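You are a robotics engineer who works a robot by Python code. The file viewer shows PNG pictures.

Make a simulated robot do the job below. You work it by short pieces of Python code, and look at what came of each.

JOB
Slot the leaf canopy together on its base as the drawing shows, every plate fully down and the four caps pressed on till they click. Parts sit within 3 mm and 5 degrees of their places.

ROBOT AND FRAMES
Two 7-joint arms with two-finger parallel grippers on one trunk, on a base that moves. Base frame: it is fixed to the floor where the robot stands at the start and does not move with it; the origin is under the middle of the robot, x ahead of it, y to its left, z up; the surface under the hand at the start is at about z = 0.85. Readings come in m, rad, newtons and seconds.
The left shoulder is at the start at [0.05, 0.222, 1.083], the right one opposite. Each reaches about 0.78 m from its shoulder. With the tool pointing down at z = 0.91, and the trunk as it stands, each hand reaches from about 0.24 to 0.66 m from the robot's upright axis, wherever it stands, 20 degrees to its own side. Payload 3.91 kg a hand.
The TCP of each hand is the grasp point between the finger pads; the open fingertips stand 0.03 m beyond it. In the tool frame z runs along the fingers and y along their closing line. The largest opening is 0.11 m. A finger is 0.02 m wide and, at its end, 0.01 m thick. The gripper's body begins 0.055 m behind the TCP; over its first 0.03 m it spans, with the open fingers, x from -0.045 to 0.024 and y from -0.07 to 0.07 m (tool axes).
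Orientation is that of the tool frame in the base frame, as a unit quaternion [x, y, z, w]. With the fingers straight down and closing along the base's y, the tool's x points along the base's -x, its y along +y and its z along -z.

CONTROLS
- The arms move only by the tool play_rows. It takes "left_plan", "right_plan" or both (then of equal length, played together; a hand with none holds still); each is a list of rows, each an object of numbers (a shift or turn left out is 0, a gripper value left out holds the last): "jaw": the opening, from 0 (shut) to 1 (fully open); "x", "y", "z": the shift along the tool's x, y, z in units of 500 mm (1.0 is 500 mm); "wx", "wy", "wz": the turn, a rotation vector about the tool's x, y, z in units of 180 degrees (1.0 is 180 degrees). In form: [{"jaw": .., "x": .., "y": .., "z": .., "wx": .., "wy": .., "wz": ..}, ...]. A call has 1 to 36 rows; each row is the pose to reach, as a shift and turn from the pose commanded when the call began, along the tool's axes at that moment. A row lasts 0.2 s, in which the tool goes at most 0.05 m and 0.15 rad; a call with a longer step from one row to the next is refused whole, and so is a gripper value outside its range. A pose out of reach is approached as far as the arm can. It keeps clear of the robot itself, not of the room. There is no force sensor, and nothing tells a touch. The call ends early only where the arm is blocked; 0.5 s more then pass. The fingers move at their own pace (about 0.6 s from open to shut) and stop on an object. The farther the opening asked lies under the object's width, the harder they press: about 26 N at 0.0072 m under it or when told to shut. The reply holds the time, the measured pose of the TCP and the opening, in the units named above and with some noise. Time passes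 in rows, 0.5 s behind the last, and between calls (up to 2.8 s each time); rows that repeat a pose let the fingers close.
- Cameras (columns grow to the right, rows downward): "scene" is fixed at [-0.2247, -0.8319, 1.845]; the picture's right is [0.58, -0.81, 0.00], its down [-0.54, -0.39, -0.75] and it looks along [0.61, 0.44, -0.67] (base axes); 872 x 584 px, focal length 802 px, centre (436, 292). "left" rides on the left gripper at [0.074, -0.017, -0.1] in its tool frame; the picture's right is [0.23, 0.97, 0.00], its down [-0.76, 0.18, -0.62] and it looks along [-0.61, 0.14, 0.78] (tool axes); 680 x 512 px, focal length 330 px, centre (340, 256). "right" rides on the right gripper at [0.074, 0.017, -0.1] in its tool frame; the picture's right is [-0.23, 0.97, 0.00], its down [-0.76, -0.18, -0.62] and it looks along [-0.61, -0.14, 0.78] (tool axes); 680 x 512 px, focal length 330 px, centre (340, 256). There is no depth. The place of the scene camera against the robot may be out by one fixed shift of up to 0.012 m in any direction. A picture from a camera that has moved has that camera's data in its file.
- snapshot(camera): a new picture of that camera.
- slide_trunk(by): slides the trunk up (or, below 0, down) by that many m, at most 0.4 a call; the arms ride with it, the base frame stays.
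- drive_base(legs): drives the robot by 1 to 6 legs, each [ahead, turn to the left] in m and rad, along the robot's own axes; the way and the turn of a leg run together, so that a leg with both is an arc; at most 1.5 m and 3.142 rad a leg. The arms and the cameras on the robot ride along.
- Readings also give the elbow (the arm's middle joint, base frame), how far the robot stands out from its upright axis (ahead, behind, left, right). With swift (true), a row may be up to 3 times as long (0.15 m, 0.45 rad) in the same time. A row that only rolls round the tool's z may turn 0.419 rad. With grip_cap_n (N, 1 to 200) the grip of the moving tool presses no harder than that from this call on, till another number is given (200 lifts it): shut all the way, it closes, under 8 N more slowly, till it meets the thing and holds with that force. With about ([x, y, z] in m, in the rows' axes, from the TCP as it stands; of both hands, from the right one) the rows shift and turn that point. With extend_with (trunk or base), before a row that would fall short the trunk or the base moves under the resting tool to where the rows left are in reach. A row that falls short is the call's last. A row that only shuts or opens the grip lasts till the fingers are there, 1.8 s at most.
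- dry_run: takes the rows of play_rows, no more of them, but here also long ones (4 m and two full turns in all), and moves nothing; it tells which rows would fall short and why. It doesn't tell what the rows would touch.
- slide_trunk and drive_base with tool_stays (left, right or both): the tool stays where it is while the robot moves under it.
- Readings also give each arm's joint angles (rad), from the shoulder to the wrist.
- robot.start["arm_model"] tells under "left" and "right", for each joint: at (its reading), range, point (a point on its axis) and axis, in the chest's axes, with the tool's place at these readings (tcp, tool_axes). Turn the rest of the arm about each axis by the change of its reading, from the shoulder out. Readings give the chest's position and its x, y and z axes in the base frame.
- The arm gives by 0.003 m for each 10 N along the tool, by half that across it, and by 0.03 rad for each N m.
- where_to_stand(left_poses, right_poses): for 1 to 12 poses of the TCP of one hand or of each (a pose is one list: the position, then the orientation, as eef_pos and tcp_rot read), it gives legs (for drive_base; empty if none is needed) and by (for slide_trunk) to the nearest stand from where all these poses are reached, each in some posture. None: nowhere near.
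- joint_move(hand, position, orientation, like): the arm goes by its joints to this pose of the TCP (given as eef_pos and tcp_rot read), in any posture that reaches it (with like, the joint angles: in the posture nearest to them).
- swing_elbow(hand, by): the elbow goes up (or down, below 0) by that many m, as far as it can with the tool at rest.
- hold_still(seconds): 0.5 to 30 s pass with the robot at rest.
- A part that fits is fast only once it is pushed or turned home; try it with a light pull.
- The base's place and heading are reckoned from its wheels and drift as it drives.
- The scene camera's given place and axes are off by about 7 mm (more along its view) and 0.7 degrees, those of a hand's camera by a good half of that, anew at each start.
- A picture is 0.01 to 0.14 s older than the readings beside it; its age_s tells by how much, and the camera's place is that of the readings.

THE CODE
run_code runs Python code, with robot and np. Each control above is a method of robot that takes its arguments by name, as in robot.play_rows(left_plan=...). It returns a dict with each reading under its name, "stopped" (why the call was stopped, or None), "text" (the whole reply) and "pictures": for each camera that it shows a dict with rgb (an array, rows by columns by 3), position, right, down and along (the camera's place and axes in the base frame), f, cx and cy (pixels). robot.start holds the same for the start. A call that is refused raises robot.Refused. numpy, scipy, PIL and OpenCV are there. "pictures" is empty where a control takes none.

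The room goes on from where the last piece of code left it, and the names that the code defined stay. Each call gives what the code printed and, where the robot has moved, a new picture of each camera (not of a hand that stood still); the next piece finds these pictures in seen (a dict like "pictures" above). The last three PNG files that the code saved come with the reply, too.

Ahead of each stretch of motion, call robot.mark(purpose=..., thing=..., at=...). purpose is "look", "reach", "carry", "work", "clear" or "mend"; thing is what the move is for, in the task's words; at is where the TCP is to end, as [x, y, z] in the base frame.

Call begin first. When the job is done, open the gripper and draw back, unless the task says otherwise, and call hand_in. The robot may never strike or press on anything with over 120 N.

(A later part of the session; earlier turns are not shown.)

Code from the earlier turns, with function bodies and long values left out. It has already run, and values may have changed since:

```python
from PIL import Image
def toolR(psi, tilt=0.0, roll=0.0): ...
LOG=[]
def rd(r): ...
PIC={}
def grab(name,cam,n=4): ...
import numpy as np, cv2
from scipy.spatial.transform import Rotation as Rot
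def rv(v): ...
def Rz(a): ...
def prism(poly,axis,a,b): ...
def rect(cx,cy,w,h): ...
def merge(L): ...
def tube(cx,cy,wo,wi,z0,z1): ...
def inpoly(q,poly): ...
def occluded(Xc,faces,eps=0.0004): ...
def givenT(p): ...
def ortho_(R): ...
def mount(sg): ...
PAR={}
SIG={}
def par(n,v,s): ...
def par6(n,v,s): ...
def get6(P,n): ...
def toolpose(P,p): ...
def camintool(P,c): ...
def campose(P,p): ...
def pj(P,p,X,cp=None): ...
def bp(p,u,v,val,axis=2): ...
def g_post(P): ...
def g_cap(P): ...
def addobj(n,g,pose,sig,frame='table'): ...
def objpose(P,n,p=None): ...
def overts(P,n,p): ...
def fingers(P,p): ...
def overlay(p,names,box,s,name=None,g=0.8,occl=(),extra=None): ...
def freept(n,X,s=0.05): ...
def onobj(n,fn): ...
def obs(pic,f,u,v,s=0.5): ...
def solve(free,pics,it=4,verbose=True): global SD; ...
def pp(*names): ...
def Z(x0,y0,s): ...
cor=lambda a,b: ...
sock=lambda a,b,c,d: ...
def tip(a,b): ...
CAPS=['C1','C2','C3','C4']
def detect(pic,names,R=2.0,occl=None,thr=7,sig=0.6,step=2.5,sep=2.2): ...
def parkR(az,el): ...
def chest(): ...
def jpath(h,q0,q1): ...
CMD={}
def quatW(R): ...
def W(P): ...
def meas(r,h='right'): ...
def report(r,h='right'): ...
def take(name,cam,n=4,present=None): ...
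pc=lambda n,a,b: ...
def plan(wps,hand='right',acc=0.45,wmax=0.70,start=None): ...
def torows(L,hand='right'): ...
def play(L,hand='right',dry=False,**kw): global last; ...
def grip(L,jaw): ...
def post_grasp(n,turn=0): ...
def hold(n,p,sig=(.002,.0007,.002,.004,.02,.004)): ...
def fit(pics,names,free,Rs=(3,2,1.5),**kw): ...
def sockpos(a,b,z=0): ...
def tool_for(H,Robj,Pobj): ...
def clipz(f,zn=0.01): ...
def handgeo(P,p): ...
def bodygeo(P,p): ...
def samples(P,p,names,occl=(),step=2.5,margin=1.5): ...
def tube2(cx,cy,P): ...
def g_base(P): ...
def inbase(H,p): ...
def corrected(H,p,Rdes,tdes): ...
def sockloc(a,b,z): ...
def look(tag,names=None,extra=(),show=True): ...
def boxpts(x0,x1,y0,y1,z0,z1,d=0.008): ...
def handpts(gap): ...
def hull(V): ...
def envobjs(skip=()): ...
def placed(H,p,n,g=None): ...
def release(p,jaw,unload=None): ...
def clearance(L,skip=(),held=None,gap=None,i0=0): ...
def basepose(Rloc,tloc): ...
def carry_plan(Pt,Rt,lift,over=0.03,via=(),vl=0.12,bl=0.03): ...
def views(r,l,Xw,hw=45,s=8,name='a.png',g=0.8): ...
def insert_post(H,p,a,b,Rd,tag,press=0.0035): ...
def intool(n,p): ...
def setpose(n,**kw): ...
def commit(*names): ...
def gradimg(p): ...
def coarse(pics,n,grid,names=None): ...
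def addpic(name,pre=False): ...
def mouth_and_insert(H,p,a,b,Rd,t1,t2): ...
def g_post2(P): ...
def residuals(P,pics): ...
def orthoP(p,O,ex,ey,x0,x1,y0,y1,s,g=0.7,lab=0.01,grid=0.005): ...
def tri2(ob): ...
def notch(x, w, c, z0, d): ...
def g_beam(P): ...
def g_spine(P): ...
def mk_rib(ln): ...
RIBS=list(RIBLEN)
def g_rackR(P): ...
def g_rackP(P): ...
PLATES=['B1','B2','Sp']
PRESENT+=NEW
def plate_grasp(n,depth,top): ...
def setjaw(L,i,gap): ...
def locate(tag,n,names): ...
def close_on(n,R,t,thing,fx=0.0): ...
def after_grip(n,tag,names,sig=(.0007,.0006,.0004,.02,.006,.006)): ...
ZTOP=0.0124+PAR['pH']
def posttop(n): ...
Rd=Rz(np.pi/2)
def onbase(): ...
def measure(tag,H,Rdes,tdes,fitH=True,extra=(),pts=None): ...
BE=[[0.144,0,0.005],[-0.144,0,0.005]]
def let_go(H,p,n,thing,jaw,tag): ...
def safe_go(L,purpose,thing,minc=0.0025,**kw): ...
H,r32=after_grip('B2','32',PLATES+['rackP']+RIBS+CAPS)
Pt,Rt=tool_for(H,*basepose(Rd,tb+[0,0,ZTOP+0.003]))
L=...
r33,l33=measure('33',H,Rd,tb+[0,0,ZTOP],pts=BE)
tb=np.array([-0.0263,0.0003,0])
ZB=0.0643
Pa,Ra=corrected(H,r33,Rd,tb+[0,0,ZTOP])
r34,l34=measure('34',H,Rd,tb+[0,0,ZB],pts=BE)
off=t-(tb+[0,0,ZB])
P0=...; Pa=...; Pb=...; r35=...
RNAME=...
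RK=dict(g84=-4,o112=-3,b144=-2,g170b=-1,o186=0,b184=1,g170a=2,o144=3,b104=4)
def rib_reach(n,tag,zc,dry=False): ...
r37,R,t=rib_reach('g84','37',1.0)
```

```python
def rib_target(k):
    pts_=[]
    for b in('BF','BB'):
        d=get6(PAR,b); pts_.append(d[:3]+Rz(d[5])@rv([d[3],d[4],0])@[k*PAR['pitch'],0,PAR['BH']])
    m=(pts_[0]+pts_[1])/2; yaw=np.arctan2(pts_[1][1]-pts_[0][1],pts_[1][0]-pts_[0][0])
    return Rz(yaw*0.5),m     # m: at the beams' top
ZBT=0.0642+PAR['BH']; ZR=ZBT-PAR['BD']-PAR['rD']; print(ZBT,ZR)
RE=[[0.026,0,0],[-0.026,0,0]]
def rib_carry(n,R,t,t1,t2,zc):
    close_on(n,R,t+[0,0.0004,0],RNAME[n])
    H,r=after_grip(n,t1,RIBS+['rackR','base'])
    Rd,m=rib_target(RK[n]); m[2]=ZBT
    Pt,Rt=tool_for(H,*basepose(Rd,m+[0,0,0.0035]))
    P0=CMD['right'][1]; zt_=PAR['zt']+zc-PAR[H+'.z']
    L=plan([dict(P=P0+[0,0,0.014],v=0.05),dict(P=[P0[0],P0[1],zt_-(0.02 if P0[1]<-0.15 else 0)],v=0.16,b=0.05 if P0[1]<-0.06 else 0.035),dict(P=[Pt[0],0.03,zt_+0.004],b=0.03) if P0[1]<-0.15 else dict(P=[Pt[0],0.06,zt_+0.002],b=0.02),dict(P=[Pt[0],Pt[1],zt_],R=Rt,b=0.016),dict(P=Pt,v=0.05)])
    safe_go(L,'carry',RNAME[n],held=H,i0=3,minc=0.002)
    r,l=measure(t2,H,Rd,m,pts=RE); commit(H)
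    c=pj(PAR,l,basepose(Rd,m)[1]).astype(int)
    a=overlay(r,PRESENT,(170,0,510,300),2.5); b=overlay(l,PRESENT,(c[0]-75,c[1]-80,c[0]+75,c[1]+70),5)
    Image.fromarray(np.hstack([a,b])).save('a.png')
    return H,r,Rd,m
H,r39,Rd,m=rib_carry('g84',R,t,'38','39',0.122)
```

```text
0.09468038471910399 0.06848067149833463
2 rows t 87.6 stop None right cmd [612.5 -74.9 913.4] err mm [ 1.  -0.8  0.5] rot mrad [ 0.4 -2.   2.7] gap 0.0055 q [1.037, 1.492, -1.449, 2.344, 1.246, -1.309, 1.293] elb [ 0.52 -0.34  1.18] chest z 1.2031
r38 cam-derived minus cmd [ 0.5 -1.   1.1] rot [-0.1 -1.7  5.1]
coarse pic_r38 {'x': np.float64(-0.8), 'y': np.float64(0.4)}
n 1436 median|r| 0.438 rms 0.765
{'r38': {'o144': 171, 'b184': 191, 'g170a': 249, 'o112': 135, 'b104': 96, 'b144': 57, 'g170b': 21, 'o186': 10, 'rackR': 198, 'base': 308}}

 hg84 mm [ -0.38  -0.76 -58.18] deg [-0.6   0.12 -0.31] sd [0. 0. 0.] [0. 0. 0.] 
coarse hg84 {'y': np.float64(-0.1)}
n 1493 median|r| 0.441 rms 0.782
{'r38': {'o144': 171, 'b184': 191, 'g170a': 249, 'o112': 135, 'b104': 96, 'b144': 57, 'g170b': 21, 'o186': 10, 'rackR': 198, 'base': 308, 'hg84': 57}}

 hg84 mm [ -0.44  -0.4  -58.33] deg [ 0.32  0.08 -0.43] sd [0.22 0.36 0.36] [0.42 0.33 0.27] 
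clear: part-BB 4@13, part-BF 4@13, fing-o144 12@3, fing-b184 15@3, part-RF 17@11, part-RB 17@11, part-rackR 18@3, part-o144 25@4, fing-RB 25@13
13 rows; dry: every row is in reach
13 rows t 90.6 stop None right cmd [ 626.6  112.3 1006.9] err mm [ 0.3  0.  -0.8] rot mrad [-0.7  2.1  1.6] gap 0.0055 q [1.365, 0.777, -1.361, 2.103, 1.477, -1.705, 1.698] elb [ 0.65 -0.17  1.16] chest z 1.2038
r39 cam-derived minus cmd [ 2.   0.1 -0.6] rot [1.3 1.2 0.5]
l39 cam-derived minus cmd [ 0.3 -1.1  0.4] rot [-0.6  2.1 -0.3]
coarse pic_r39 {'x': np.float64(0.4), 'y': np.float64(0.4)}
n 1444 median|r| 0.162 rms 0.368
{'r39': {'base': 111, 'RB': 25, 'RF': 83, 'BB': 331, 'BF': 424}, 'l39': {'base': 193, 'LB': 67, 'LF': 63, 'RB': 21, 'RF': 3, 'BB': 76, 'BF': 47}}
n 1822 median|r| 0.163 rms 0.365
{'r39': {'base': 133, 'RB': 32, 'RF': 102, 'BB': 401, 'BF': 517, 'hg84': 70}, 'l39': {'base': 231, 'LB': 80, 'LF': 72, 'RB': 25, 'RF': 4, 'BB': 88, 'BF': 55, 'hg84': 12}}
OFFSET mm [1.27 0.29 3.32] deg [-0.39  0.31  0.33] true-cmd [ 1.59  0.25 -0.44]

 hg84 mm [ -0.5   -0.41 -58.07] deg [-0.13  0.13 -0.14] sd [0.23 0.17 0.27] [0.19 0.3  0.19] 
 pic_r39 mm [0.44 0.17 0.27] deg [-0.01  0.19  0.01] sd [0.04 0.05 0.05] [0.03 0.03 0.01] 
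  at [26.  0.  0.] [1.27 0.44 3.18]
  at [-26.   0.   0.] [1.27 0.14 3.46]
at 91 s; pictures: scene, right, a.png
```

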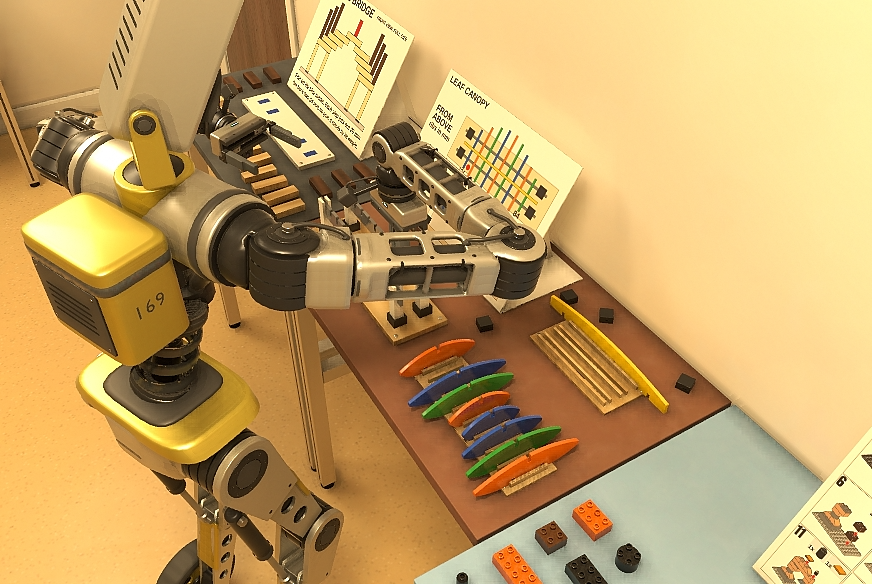

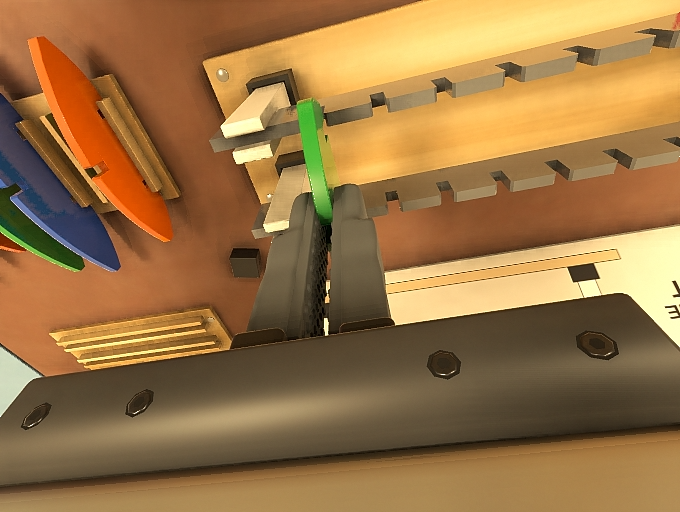

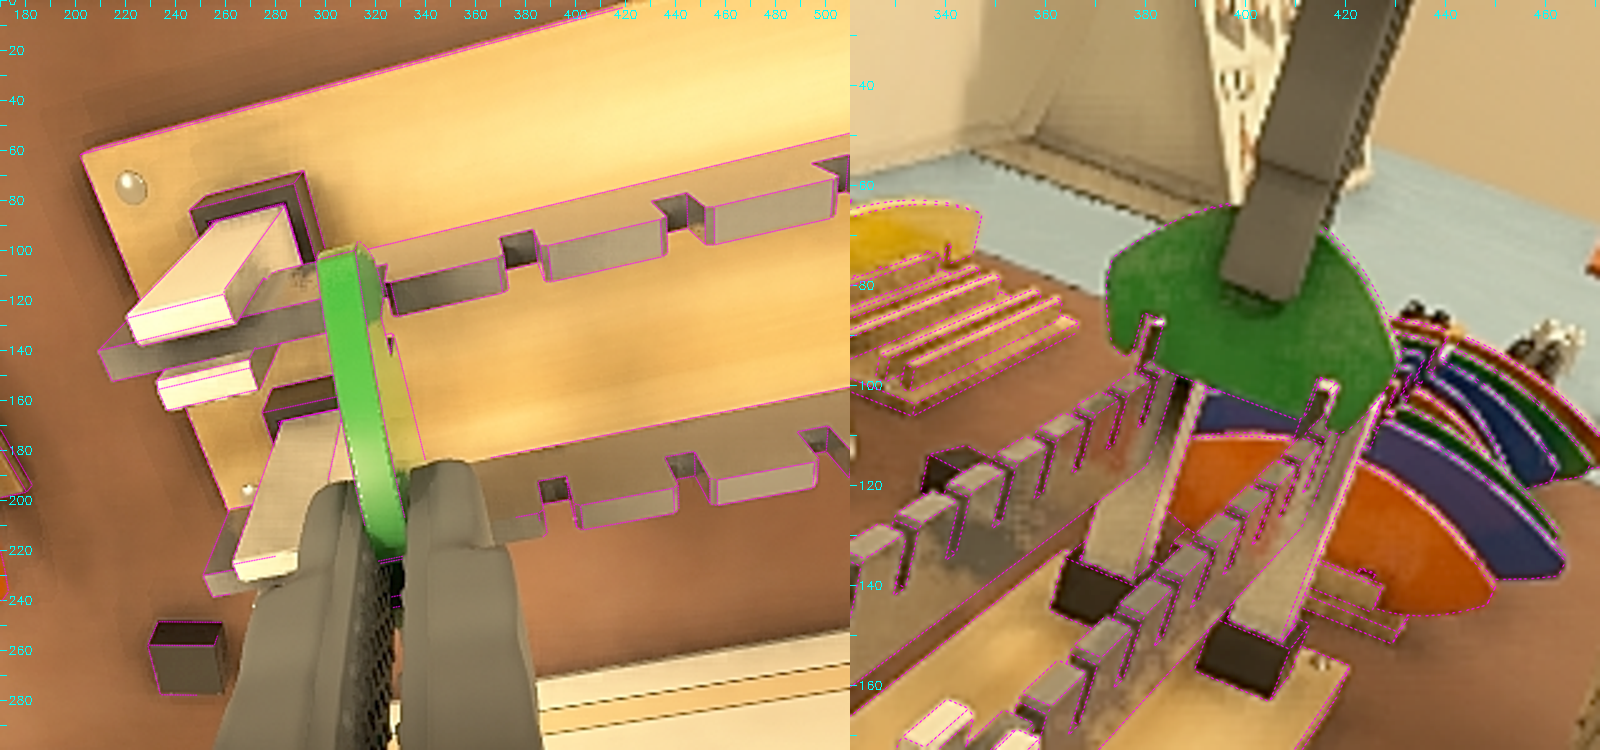

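```python
def rib_insert(H,p,Rd,m,n,t1,t2,stage=True):
    Pa,Ra=corrected(H,p,Rd,m+[0,0,0.0005]); seat=m-[0,0,ZBT-ZR]
    if stage:
        robot.mark(purpose='carry',thing=RNAME[n],at=W(Pa-[0,0,ZBT-ZR]))
        play(plan([dict(P=Pa,R=Ra,v=0.012),dict(P=Pa-[0,0,0.008],v=0.02)]))
        p,l=measure(t1,H,Rd,seat,fitH=False,pts=RE)
        off=inbase(H,p)[1]-seat
        if off[2]>0.0215 or np.abs(off[:2]).max()>0.002: print('CHECK'); return None,None
        Pa,Ra=corrected(H,p,Rd,seat+[off[0]*0.15,off[1]*0.15,off[2]-0.002]); Pb=Pa-[0,0,off[2]-0.002+0.0035]
        L=plan([dict(P=Pa,R=Ra,v=0.012),dict(P=Pb,v=0.02)])
    else:
        Pb=Pa-[0,0,ZBT-ZR+0.0005+0.0035]; L=plan([dict(P=Pa,R=Ra,v=0.012),dict(P=Pb,v=0.022)])
    robot.mark(purpose='work',thing=RNAME[n],at=W(Pb+[0,0,0.0035])); play(L)
    r,l=measure(t2,H,Rd,seat,pts=RE)
    c=pj(PAR,l,basepose(Rd,m)[1]).astype(int)
    a=overlay(r,PRESENT,(170,0,510,300),2.5); b=overlay(l,PRESENT,(c[0]-75,c[1]-80,c[0]+75,c[1]+70),5)
    Image.fromarray(np.hstack([a,b])).save('a.png')
    return r,inbase(H,r)[1]-seat
r41,off=rib_insert(H,r39,Rd,m,'g84','40','41')
```

```text
4 rows t 91.8 stop None right cmd [625.  111.6 996.1] err mm [ 0.9  0.  -0.4] rot mrad [-0.7  4.8 -0.8] gap 0.0055 q [1.342, 0.784, -1.374, 2.114, 1.447, -1.682, 1.709] elb [ 0.65 -0.17  1.16] chest z 1.2038
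r40 cam-derived minus cmd [ 1.5  0.2 -0. ] rot [-2.   3.4 -2.2]
l40 cam-derived minus cmd [ 0.3 -1.1  0.4] rot [-0.6  2.  -0.3]
coarse pic_r40 {'x': np.float64(0.0), 'y': np.float64(0.4)}
n 1440 median|r| 0.172 rms 0.356
{'r40': {'base': 118, 'RB': 20, 'RF': 90, 'BB': 330, 'BF': 424}, 'l40': {'base': 193, 'LB': 66, 'LF': 63, 'RB': 14, 'RF': 1, 'BB': 76, 'BF': 45}}
n 1723 median|r| 0.164 rms 0.339
{'r40': {'base': 141, 'RB': 23, 'RF': 100, 'BB': 399, 'BF': 512}, 'l40': {'base': 234, 'LB': 80, 'LF': 73, 'RB': 18, 'RF': 2, 'BB': 87, 'BF': 54}}
OFFSET mm [-0.54 -0.09 18.95] deg [-0.1   0.13 -0.18] true-cmd [ 1.19  0.26 -0.17]

 hg84 mm [ -0.5   -0.41 -58.07] deg [-0.13  0.13 -0.14] sd [0. 0. 0.] [0. 0. 0.] 
 pic_r40 mm [-0.    0.14  0.03] deg [ 0.08  0.19 -0.01] sd [0.04 0.05 0.05] [0.03 0.03 0.01] 
  at [26.  0.  0.] [-0.54 -0.16 18.9 ]
  at [-26.   0.   0.] [-0.54 -0.01 19.01]
7 rows t 93.5 stop None right cmd [625.4 111.6 973.6] err mm [ 0. -0.  4.] rot mrad [-2.7 -1.2  0.4] gap 0.0055 q [1.323, 0.785, -1.421, 2.112, 1.398, -1.637, 1.703] elb [ 0.65 -0.18  1.15] chest z 1.2039
r41 cam-derived minus cmd [-0.1  0.3  3.5] rot [-2.5 -0.7 -0.3]
l41 cam-derived minus cmd [ 0.  -1.2  0.7] rot [-0.2  1.6 -0.3]
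coarse pic_r41 {'x': np.float64(0.4), 'y': np.float64(0.0)}
n 1504 median|r| 0.413 rms 0.586
{'r41': {'base': 153, 'RB': 21, 'RF': 103, 'BB': 337, 'BF': 439}, 'l41': {'base': 193, 'LB': 67, 'LF': 61, 'RB': 8, 'BB': 74, 'BF': 48}}
n 1885 median|r| 0.407 rms 0.542
{'r41': {'base': 181, 'RB': 27, 'RF': 115, 'BB': 409, 'BF': 531, 'hg84': 74}, 'l41': {'base': 233, 'LB': 77, 'LF': 72, 'RB': 9, 'BB': 88, 'BF': 56, 'hg84': 13}}
OFFSET mm [-0.67 -0.11  0.05] deg [-0.12 -0.06  0.19] true-cmd [0.67 0.17 3.43]

 hg84 mm [ -0.6   -0.41 -58.12] deg [-0.24  0.09 -0.07] sd [0.2  0.13 0.29] [0.16 0.3  0.16] 
 pic_r41 mm [ 0.7   0.06 -0.3 ] deg [ 0.09  0.4  -0.  ] sd [0.02 0.03 0.04] [0.02 0.02 0.01] 
  at [26.  0.  0.] [-0.67 -0.03  0.08]
  at [-26.   0.   0.] [-0.67 -0.2   0.03]
at 93 s; pictures: scene, right, a.png
```

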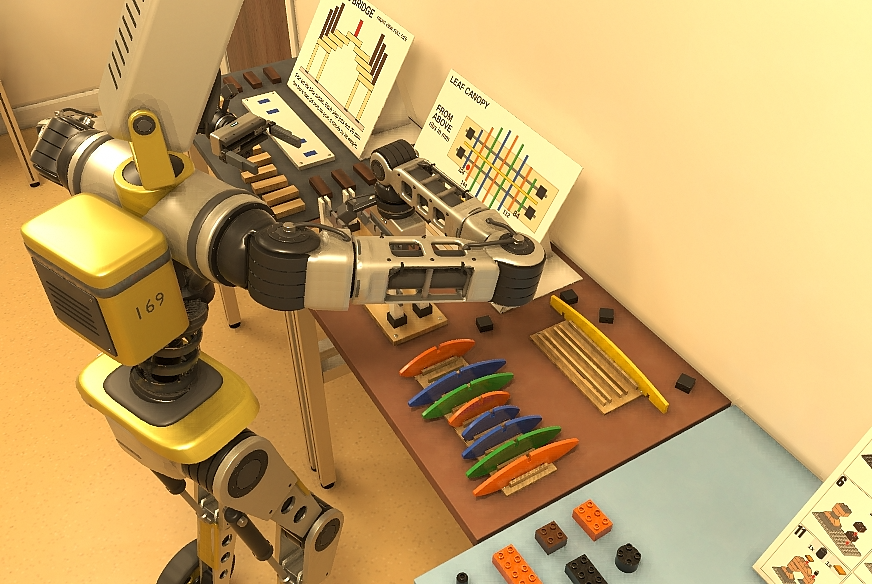

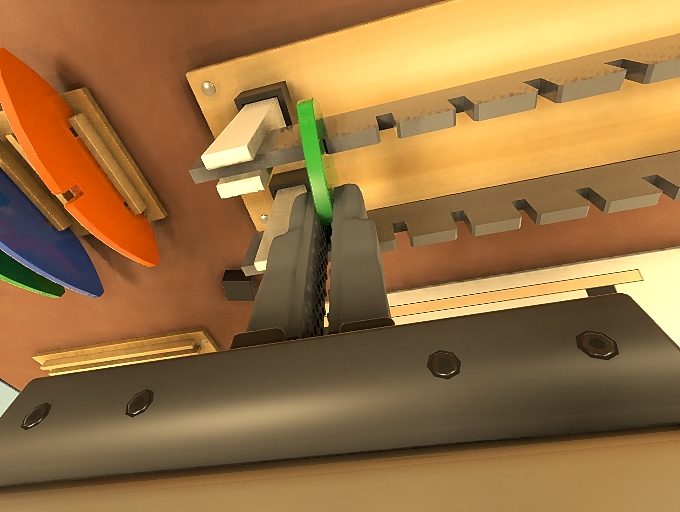

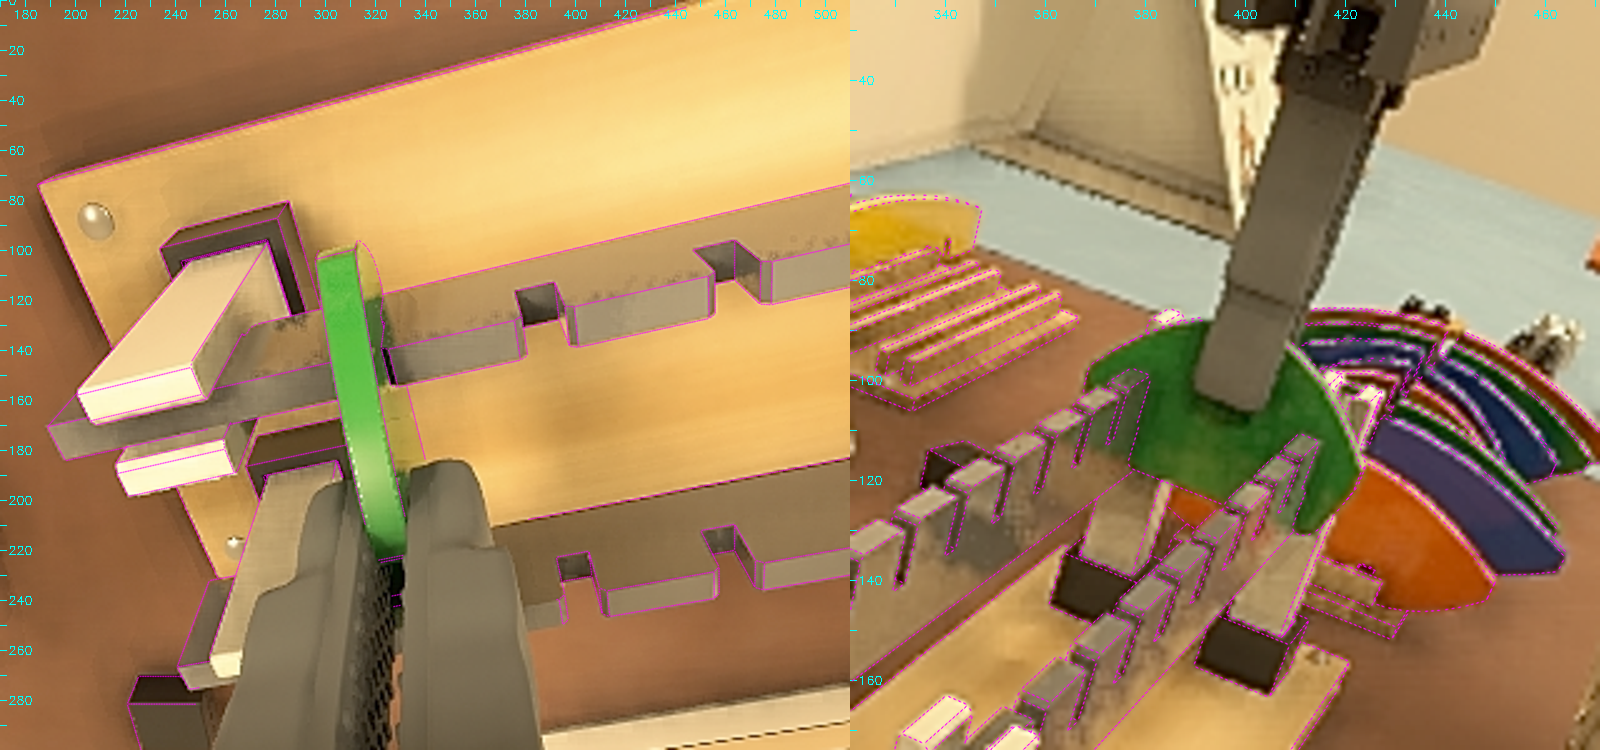

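```python
def tighten(n,s):
    for k,v in zip('xyzabc',s): SIG[n+'.'+k]=v
for n in('BB','BF'): tighten(n,(.0006,.0004,.0003,.01,.001,.004))
for n in('LB','LF','RB','RF'): tighten(n,(.0002,.0002,.0002,.008,.008,.005))
FRAME=['BB','BF','RB','RF','LB','LF']
def let_go(H,p,n,thing,jaw,tag):
    placed(H,p,n); tighten(n,(.0006,.0006,.001,.02,.01,.01)); L0,st=release(p,jaw)
    robot.mark(purpose='clear',thing=thing,at=W(st[1])); play(L0)
    r,l=look(tag); pics=['r'+tag,'l'+tag]; g=np.arange(-0.0016,0.00161,0.0004)
    coarse(['r'+tag],'pic_r'+tag,dict(x=g,y=g),names=onbase())
    fit(pics,onbase(),['pic_r'+tag,'pic_l'+tag],Rs=(2.5,),step=3); fit(pics,onbase(),['pic_r'+tag,'pic_l'+tag,n]+FRAME,Rs=(2.2,1.5),step=3); pp(n,'BB','BF'); commit(n,*FRAME); return r,l
_fit=fit
def fit(pics,names,free,Rs=(3,2,1.5),**kw):
    for R in Rs:
        for n in pics: c=detect(n,[x for x in names if x in PIC[n]['present']],R=R,**kw)
        solve(free,pics,it=2,verbose=(R==Rs[-1]))
def rib_reach(n,tag,zc=1.008):
    Pg,Rg=plate_grasp(n,0.0185,PAR['rH']); Pg=Pg+[-0.0004,0.0008,0]; P0=CMD['right'][1]
    via=np.array([P0[0]*0.4+Pg[0]*0.6,0.05,zc])
    L=plan([dict(P=[P0[0],P0[1],zc+0.006],v=0.10,b=0.016),dict(P=via,b=0.03),dict(P=Pg+[0,0,0.05],R=Rg,b=0.025),dict(P=Pg,v=0.07)])
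    safe_go(L,'reach',RNAME[n],i0=1,minc=0.002)
    out=locate(tag,n,RIBS+['rackR','base']); overlay(out[0],PRESENT,(100,0,580,340),2.5,'b.png'); return out
r42,l42=let_go(H,r41,'K-4',RNAME['g84'],0.015,'42')
r43,R,t=rib_reach('o112','43')
```

```text
2 rows t 94.1 stop None right cmd [625.4 111.6 976.6] err mm [ 0.1 -0.   1. ] rot mrad [-2.7 -1.2  0.4] gap 0.0154 q [1.323, 0.785, -1.421, 2.112, 1.4, -1.639, 1.703] elb [ 0.65 -0.18  1.15] chest z 1.2037
r42 cam-derived minus cmd [-0.   0.3  0.6] rot [-3.2  0.3 -0.1]
l42 cam-derived minus cmd [ 0.2 -1.1  0.4] rot [-0.8  2.  -0.4]
coarse pic_r42 {'x': np.float64(-0.0), 'y': np.float64(-0.0)}
n 1525 median|r| 0.24 rms 0.681
n 1565 median|r| 0.164 rms 0.307

 K-4 mm [  -0.66 -112.01   68.63] deg [-0.2   0.15  0.35] sd [0.26 0.14 0.33] [0.15 0.4  0.13] 
 BB mm [25.89  0.34 64.2 ] deg [ 0.28 -0.06 89.88] sd [0.1  0.13 0.15] [0.12 0.05 0.05] 
 BF mm [-25.9    0.14  64.21] deg [-0.48 -0.07 89.99] sd [0.09 0.1  0.14] [0.08 0.04 0.03] 
clear: fing-g170a 4@14, fing-o112 4@14, fing-b104 4@14, fing-K-4 4@2, fing-RF 7@1, fing-RB 7@1, fing-BF 12@1, fing-BB 13@1, fing-rackR 18@14
14 rows; dry: every row is in reach
14 rows t 97.3 stop None right cmd [ 612.9 -171.7  913.3] err mm [ 0.3  0.3 -0.1] rot mrad [-3.5 -2.8  2.1] gap 0.0154 q [1.119, 1.808, -1.604, 2.288, 1.321, -1.148, 0.935] elb [ 0.44 -0.37  1.22] chest z 1.2049
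r43 cam-derived minus cmd [0.2 0.6 0.4] rot [-1.2 -2.4  1.2]
coarse pic_r43 {'x': np.float64(-0.4), 'y': np.float64(-0.4)}
n 2020 median|r| 0.514 rms 0.891
n 1994 median|r| 0.493 rms 0.823
in hand [  0.45  -0.92 -58.51] [ 0.13  0.08 -0.04] true-cmd [-0.27  0.32  0.5 ]

 o112 mm [ 613.27 -172.53    4.92] deg [-0.13 -0.1   0.45] sd [0.18 0.13 0.18] [0.17 0.16 0.09] 
 pic_r43 mm [-0.53 -0.09  0.39] deg [-0.2  -0.05 -0.03] sd [0.03 0.02 0.01] [0.01 0.02 0.01]
at 97 s; pictures: scene, right, b.png
```

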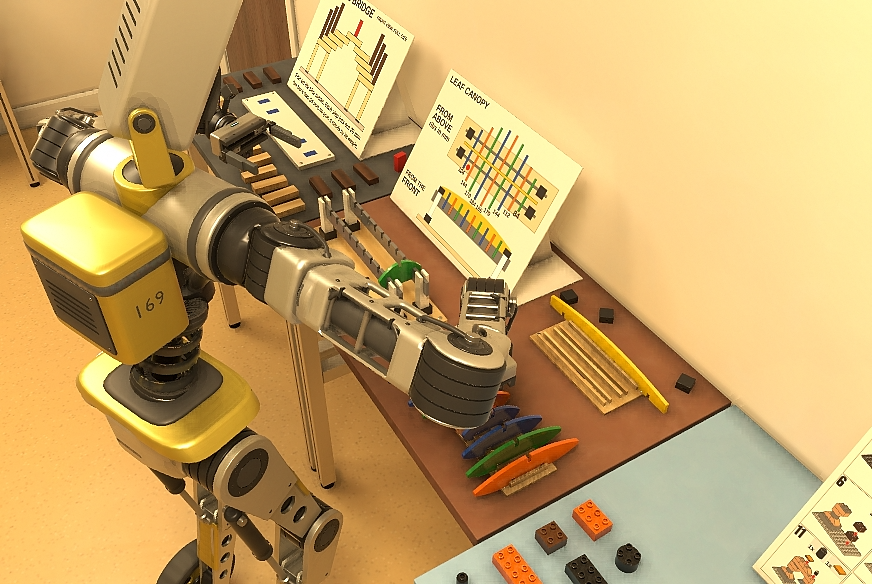

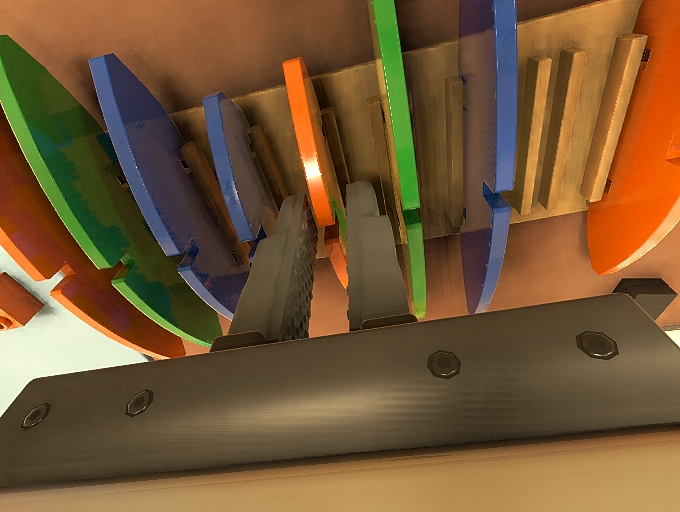

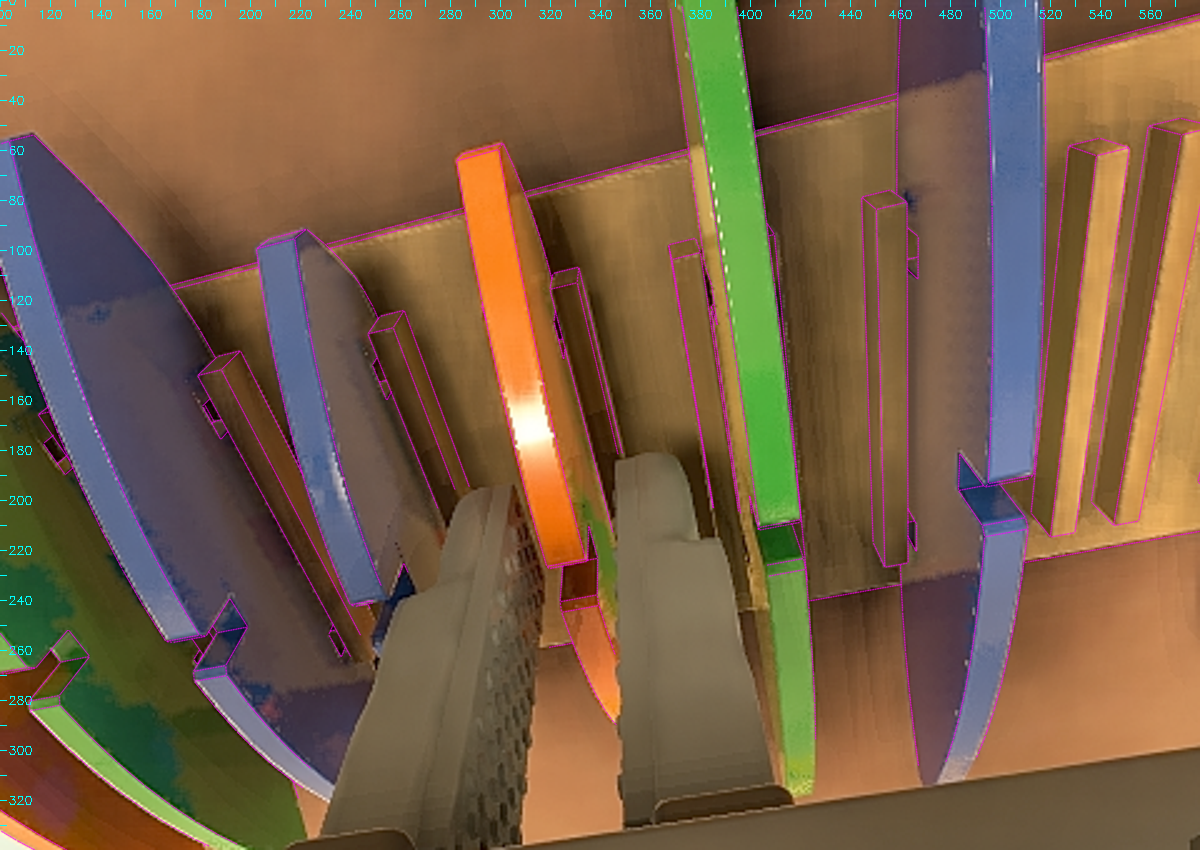

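```python
def rib_place(n,R,t,tag):
    H,r,Rd,m=rib_carry(n,R,t,tag+'a',tag+'b',0.132)
    Rr,tt=inbase(H,r); off=tt-m
    if np.abs(off[:2]).max()>0.003 or off[2]<0.0005: print('STOP at hover'); return H,r,None
    stage=np.abs(off[:2]).max()>0.0008 or off[2]>0.005
    r2_,o=rib_insert(H,r,Rd,m,n,tag+'c',tag+'d',stage=stage)
    return H,r2_,o
H,rr,off=rib_place('o112',R,t,'44')
```

```text
2 rows t 98.0 stop None right cmd [ 612.9 -172.2  913.3] err mm [-1.   1.   0.5] rot mrad [-5.  -5.2  2.1] gap 0.0052 q [1.117, 1.812, -1.606, 2.29, 1.321, -1.147, 0.934] elb [ 0.44 -0.37  1.23] chest z 1.2049
r44a cam-derived minus cmd [ 0.9  1.1 -0.3] rot [-2.6 -0.8  0.1]
coarse pic_r44a {'x': np.float64(-0.4), 'y': np.float64(-1.2)}
n 1924 median|r| 0.498 rms 0.896

 ho112 mm [  0.91   0.   -58.46] deg [ 0.12  0.11 -0.02] sd [0. 0. 0.] [0. 0. 0.] 
coarse ho112 {'y': np.float64(-0.3)}
n 2026 median|r| 0.471 rms 0.883

 ho112 mm [  0.88  -0.15 -58.56] deg [0.31 0.11 0.13] sd [0.3  0.17 0.33] [0.19 0.32 0.15] 
clear: part-BF 4@16, part-BB 4@16, fing-K-4 12@16, fing-g170a 14@3, fing-b104 14@3, part-K-4 15@13, part-rackR 20@3, part-g170a 24@4
16 rows; dry: every row is in reach
16 rows t 101.6 stop None right cmd [ 624.9  139.9 1007.1] err mm [-0.1 -0.8 -0.9] rot mrad [ 0.3 -3.2  3.2] gap 0.0051 q [1.353, 0.677, -1.344, 2.046, 1.457, -1.73, 1.742] elb [ 0.65 -0.14  1.16] chest z 1.2031
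r44b cam-derived minus cmd [-0.6  0.2 -0.6] rot [ 1.9 -0.6  0.3]
l44b cam-derived minus cmd [ 0.2 -1.   0.4] rot [-0.6  2.1 -0.2]
coarse pic_r44b {'x': np.float64(0.4), 'y': np.float64(0.0)}
n 1531 median|r| 0.227 rms 0.466
n 1995 median|r| 0.221 rms 0.468
OFFSET mm [-0.27 -0.58  3.47] deg [-0.21  0.09 -0.14] true-cmd [-0.16 -0.4   0.08]

 ho112 mm [  0.83  -0.52 -58.67] deg [-0.09  0.14 -0.06] sd [0.25 0.09 0.21] [0.11 0.28 0.1 ] 
 pic_r44b mm [ 0.18 -0.08  0.84] deg [0.07 0.1  0.04] sd [0.04 0.04 0.04] [0.02 0.03 0.01] 
  at [26.  0.  0.] [-0.27 -0.65  3.43]
  at [-26.   0.   0.] [-0.27 -0.52  3.51]
9 rows t 103.6 stop None right cmd [625.1 140.3 974. ] err mm [-0.9 -0.6  2.3] rot mrad [-1.5 -1.2  0.8] gap 0.0051 q [1.293, 0.679, -1.382, 2.033, 1.381, -1.679, 1.726] elb [ 0.65 -0.14  1.14] chest z 1.2032
r44d cam-derived minus cmd [ 0.4 -0.6  2.9] rot [ 0.1 -0.4 -2. ]
l44d cam-derived minus cmd [-0.2 -1.2  0.7] rot [-0.2  1.4 -0.3]
coarse pic_r44d {'x': np.float64(0.8), 'y': np.float64(0.0)}
n 1630 median|r| 0.21 rms 0.448
n 2061 median|r| 0.204 rms 0.401
OFFSET mm [ 0.56 -0.31 -0.43] deg [-0.15 -0.16 -0.22] true-cmd [ 0.1  -0.54  3.17]

 ho112 mm [  0.95  -0.56 -58.7 ] deg [-0.12  0.16 -0.1 ] sd [0.35 0.11 0.31] [0.13 0.32 0.11] 
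 pic_r44d mm [0.38 0.08 0.58] deg [ 0.06 -0.09 -0.01] sd [0.02 0.03 0.03] [0.02 0.02 0.01] 
  at [26.  0.  0.] [ 0.56 -0.41 -0.36]
  at [-26.   0.   0.] [ 0.56 -0.21 -0.51]
at 104 s; pictures: scene, right, a.png
```

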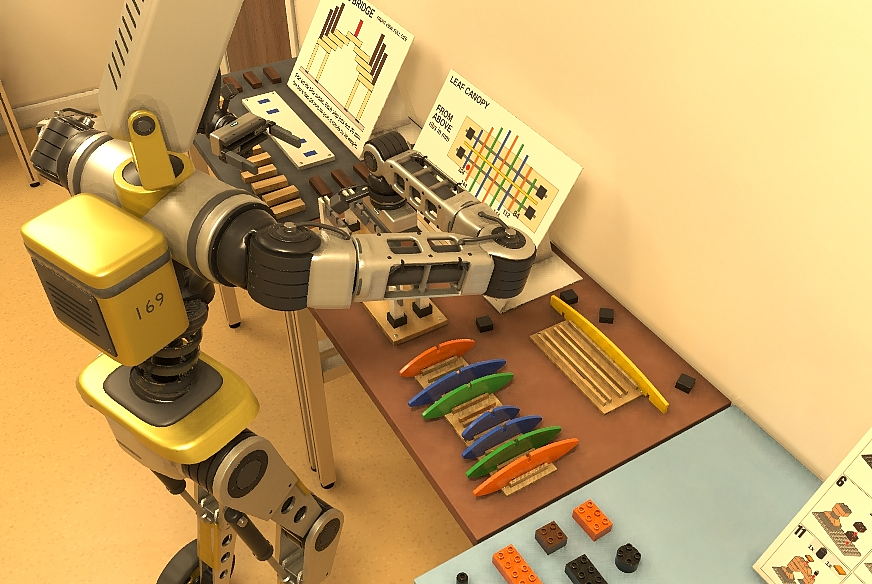

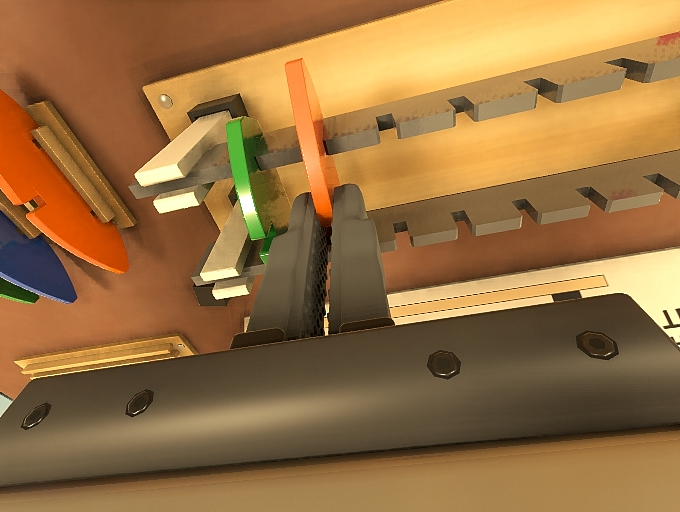

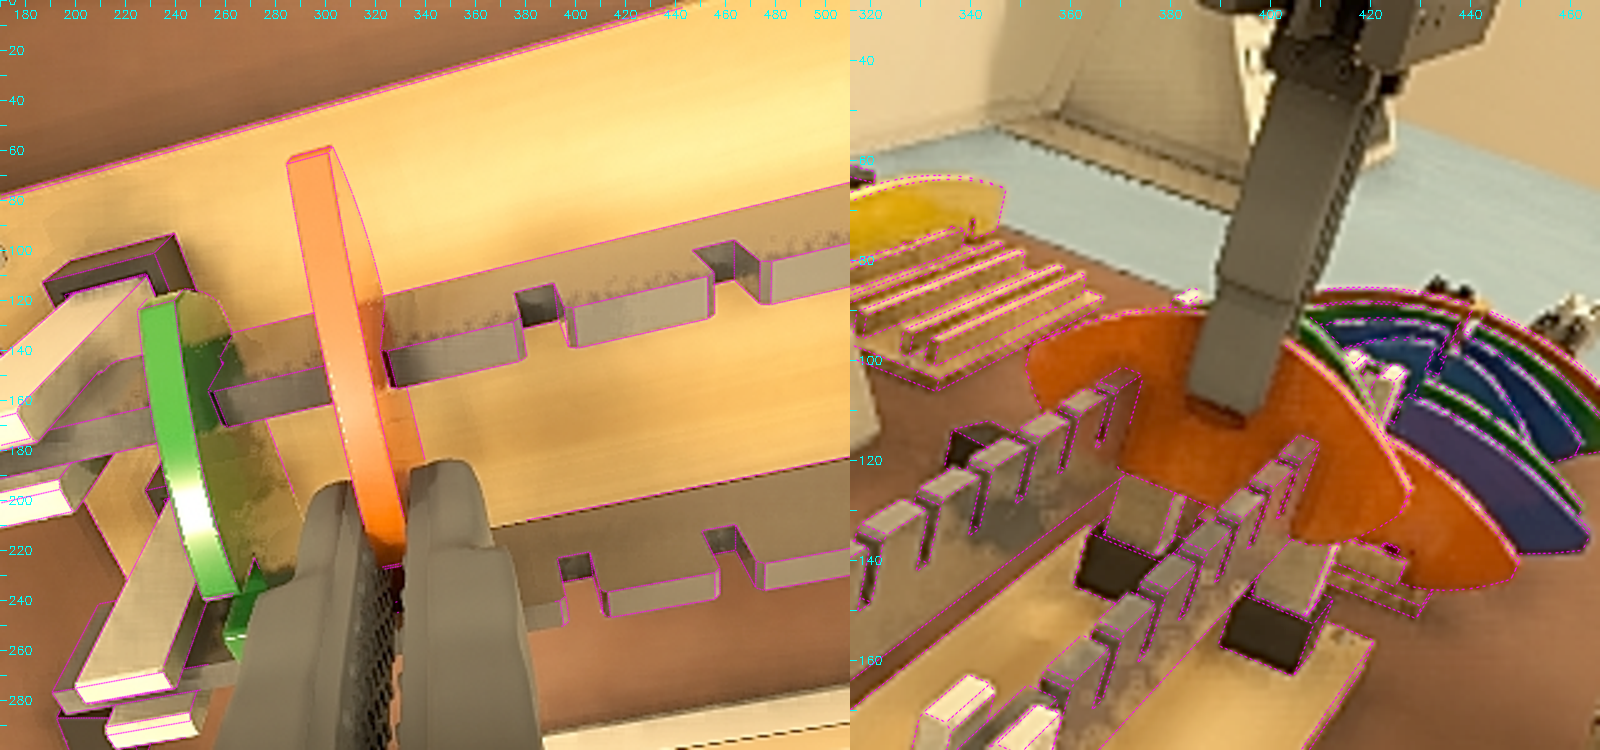

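```python
def seated(off): return off is not None and abs(off[2])<0.001
assert seated(off)
let_go(H,rr,'K-3',RNAME['o112'],0.015,'45')
r46,R,t=rib_reach('b144','46',zc=1.012)
```

```text
2 rows t 104.3 stop None right cmd [625.1 140.3 976.6] err mm [-0.8 -1.7  0.2] rot mrad [ 0.5 -0.8 -3.2] gap 0.0157 q [1.293, 0.682, -1.381, 2.039, 1.382, -1.681, 1.728] elb [ 0.65 -0.15  1.14] chest z 1.203
r45 cam-derived minus cmd [-1.  -1.1  0.9] rot [-1.5 -0.4 -2.7]
l45 cam-derived minus cmd [ 0.2 -1.1  0.4] rot [-0.8  2.  -0.4]
coarse pic_r45 {'x': np.float64(0.8), 'y': np.float64(0.4)}
n 1718 median|r| 0.229 rms 0.714
n 1709 median|r| 0.17 rms 0.387

 K-3 mm [  0.08 -84.29  68.31] deg [-0.1   0.13 -0.11] sd [0.19 0.11 0.28] [0.12 0.39 0.1 ] 
 BB mm [25.97  0.28 64.22] deg [ 0.35 -0.03 89.95] sd [0.1  0.11 0.15] [0.11 0.05 0.04] 
 BF mm [-25.87   0.23  64.25] deg [-0.49 -0.05 90.  ] sd [0.08 0.08 0.14] [0.08 0.04 0.03] 
clear: fing-K-3 4@1, fing-b104 4@16, fing-g170b 4@16, fing-b144 4@16, fing-K-4 5@2, fing-BF 12@1, fing-BB 14@1, fing-rackR 19@16
16 rows; dry: every row is in reach
16 rows t 107.9 stop None right cmd [ 613.4 -235.9  913.5] err mm [ 0.6 -0.1 -1.7] rot mrad [-3.1 -4.8 -3. ] gap 0.0157 q [1.091, 1.953, -1.628, 2.175, 1.415, -1.056, 0.661] elb [ 0.4  -0.38  1.25] chest z 1.2055
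r46 cam-derived minus cmd [ 0.3 -0.4 -0.4] rot [-3.6 -2.4 -1.9]
coarse pic_r46 {'x': np.float64(0.0), 'y': np.float64(-1.2)}
n 1682 median|r| 0.444 rms 0.752
n 1660 median|r| 0.397 rms 0.72
in hand [ -0.24   1.15 -57.16] [0.32 0.09 0.07] true-cmd [ 0.54 -1.53 -0.9 ]

 b144 mm [ 613.92 -236.47    5.07] deg [ 0.14 -0.14  0.51] sd [0.19 0.1  0.18] [0.13 0.16 0.07] 
 pic_r46 mm [ 0.12 -1.28  0.16] deg [ 0.03 -0.09  0.03] sd [0.04 0.02 0.02] [0.02 0.03 0.01]
at 108 s; pictures: scene, right, b.png
```

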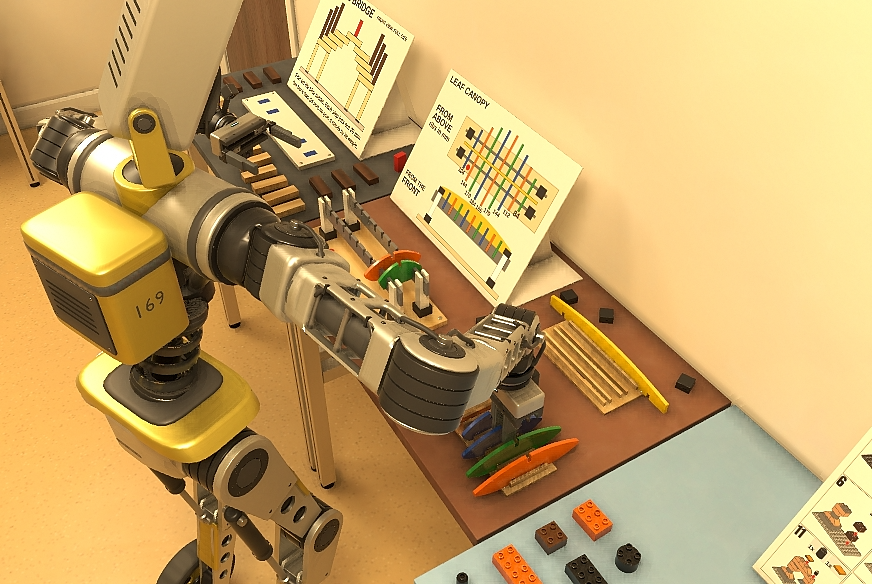

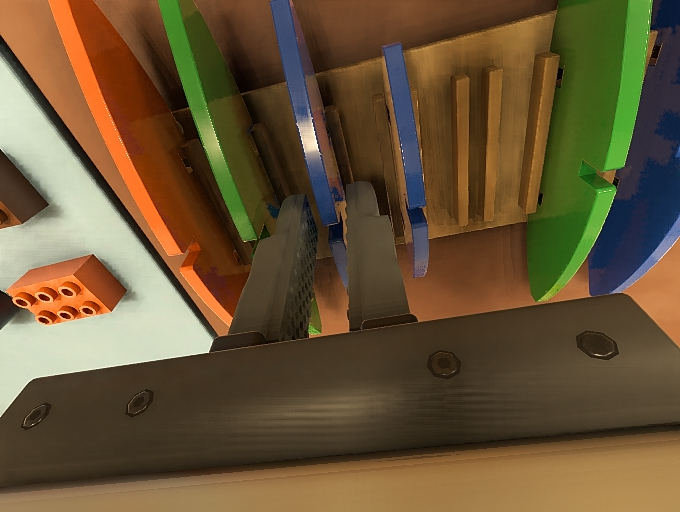

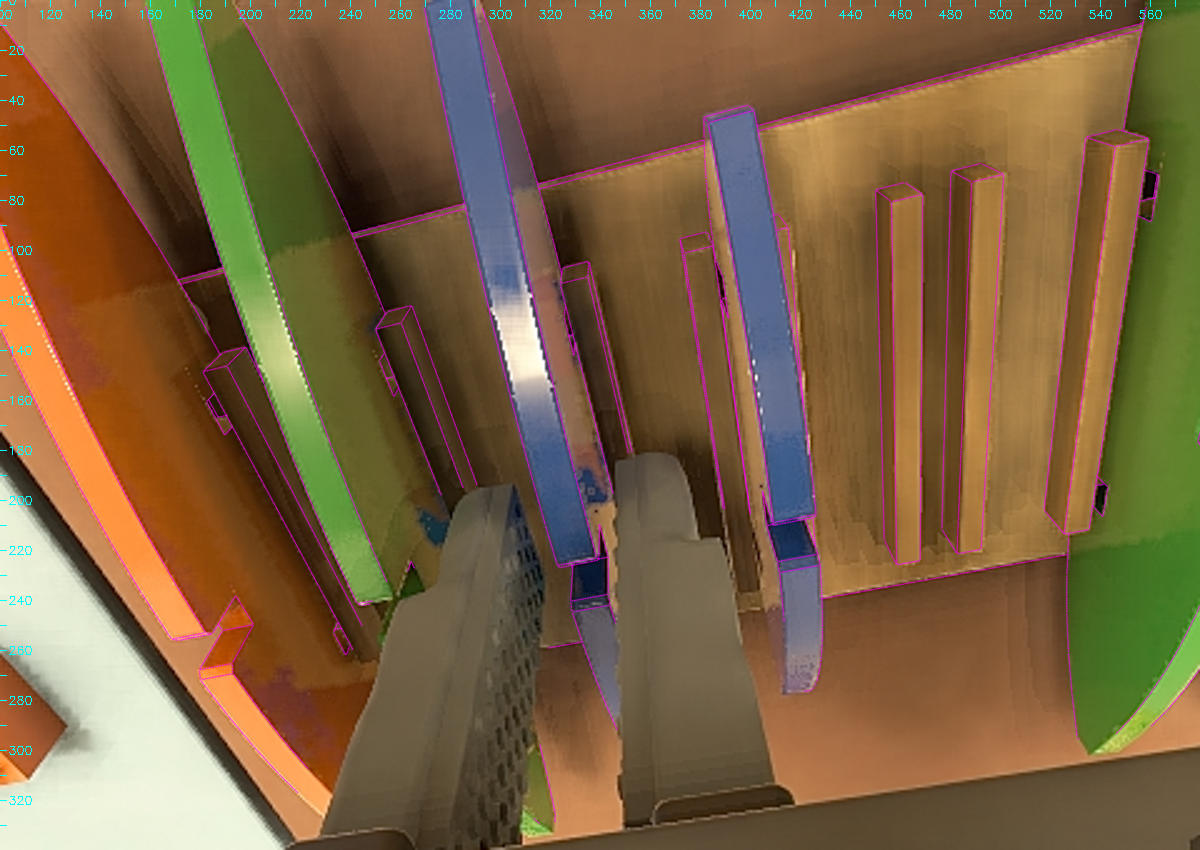

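```python
H,rr,off=rib_place('b144',R,t,'47')
```

```text
2 rows t 108.7 stop None right cmd [ 613.4 -234.5  913.5] err mm [-0.7  0.4 -1.1] rot mrad [-3.5 -2.8 -1. ] gap 0.0054 q [1.091, 1.95, -1.628, 2.182, 1.412, -1.058, 0.672] elb [ 0.4  -0.38  1.25] chest z 1.2055
r47a cam-derived minus cmd [-0.  -0.6 -0.5] rot [-2.8 -2.4 -1.1]
coarse pic_r47a {'x': np.float64(0.4), 'y': np.float64(-0.8)}
n 1563 median|r| 0.41 rms 0.789

 hb144 mm [  0.49  -1.05 -57.13] deg [0.3  0.07 0.05] sd [0. 0. 0.] [0. 0. 0.] 
coarse hb144 {'y': np.float64(0.7)}
n 1720 median|r| 0.401 rms 0.797

 hb144 mm [  0.41  -0.79 -57.29] deg [-0.29 -0.   -0.16] sd [0.15 0.12 0.3 ] [0.12 0.31 0.1 ] 
clear: part-BF 3@18, part-BB 3@18, fing-K-3 11@18, fing-b104 12@3, part-K-3 15@15, fing-g170b 16@3, part-K-4 18@13, part-rackR 21@3, part-b104 24@4
18 rows; dry: every row is in reach
18 rows t 112.6 stop None right cmd [ 625.4  168.1 1005.9] err mm [-0.5 -0.2 -0.6] rot mrad [-1.9  4.7 -4.4] gap 0.0054 q [1.344, 0.581, -1.34, 1.962, 1.436, -1.733, 1.751] elb [ 0.66 -0.11  1.15] chest z 1.2035
r47b cam-derived minus cmd [-0.8 -0.8 -0.5] rot [-0.5  5.1 -2. ]
l47b cam-derived minus cmd [ 0.3 -1.2  0.4] rot [-0.5  2.1 -0.2]
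coarse pic_r47b {'x': np.float64(0.8), 'y': np.float64(0.4)}
n 1701 median|r| 0.24 rms 0.502
n 2260 median|r| 0.22 rms 0.49
OFFSET mm [-0.73 -0.06  3.13] deg [-0.14  0.4  -0.12] true-cmd [-0.1  -0.18 -0.6 ]

 hb144 mm [  0.09  -0.7  -57.05] deg [-0.45  0.09 -0.09] sd [0.11 0.08 0.18] [0.08 0.21 0.07] 
 pic_r47b mm [ 0.54  0.3  -0.06] deg [ 0.05  0.01 -0.08] sd [0.04 0.03 0.03] [0.02 0.03 0.01] 
  at [26.  0.  0.] [-0.73 -0.12  2.95]
  at [-26.   0.   0.] [-0.73 -0.    3.31]
9 rows t 114.7 stop None right cmd [625.8 168.  973. ] err mm [ 1.4 -1.8  2.8] rot mrad [0.1 0.3 3.6] gap 0.0054 q [1.288, 0.59, -1.377, 1.957, 1.358, -1.681, 1.726] elb [ 0.65 -0.12  1.14] chest z 1.2041
r47d cam-derived minus cmd [ 1.5 -0.5  3.3] rot [1.1 0.9 4.4]
l47d cam-derived minus cmd [-0.2 -1.1  0.7] rot [-0.2  1.4 -0.2]
coarse pic_r47d {'x': np.float64(-2.0), 'y': np.float64(0.8)}
n 1634 median|r| 0.456 rms 0.713
n 2171 median|r| 0.412 rms 0.666
OFFSET mm [-0.08 -0.18 -0.16] deg [ 0.07 -0.61  0.18] true-cmd [-0.87 -0.4   2.94]

 hb144 mm [  0.11  -0.7  -57.26] deg [-0.41  0.16 -0.09] sd [0.13 0.09 0.23] [0.09 0.27 0.08] 
 pic_r47d mm [-2.3   0.77 -0.07] deg [-0.   -0.42 -0.26] sd [0.02 0.02 0.03] [0.01 0.03 0.01] 
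  at [26.  0.  0.] [-0.08 -0.09  0.12]
  at [-26.   0.   0.] [-0.08 -0.26 -0.44]
at 115 s; pictures: scene, right, a.png
```

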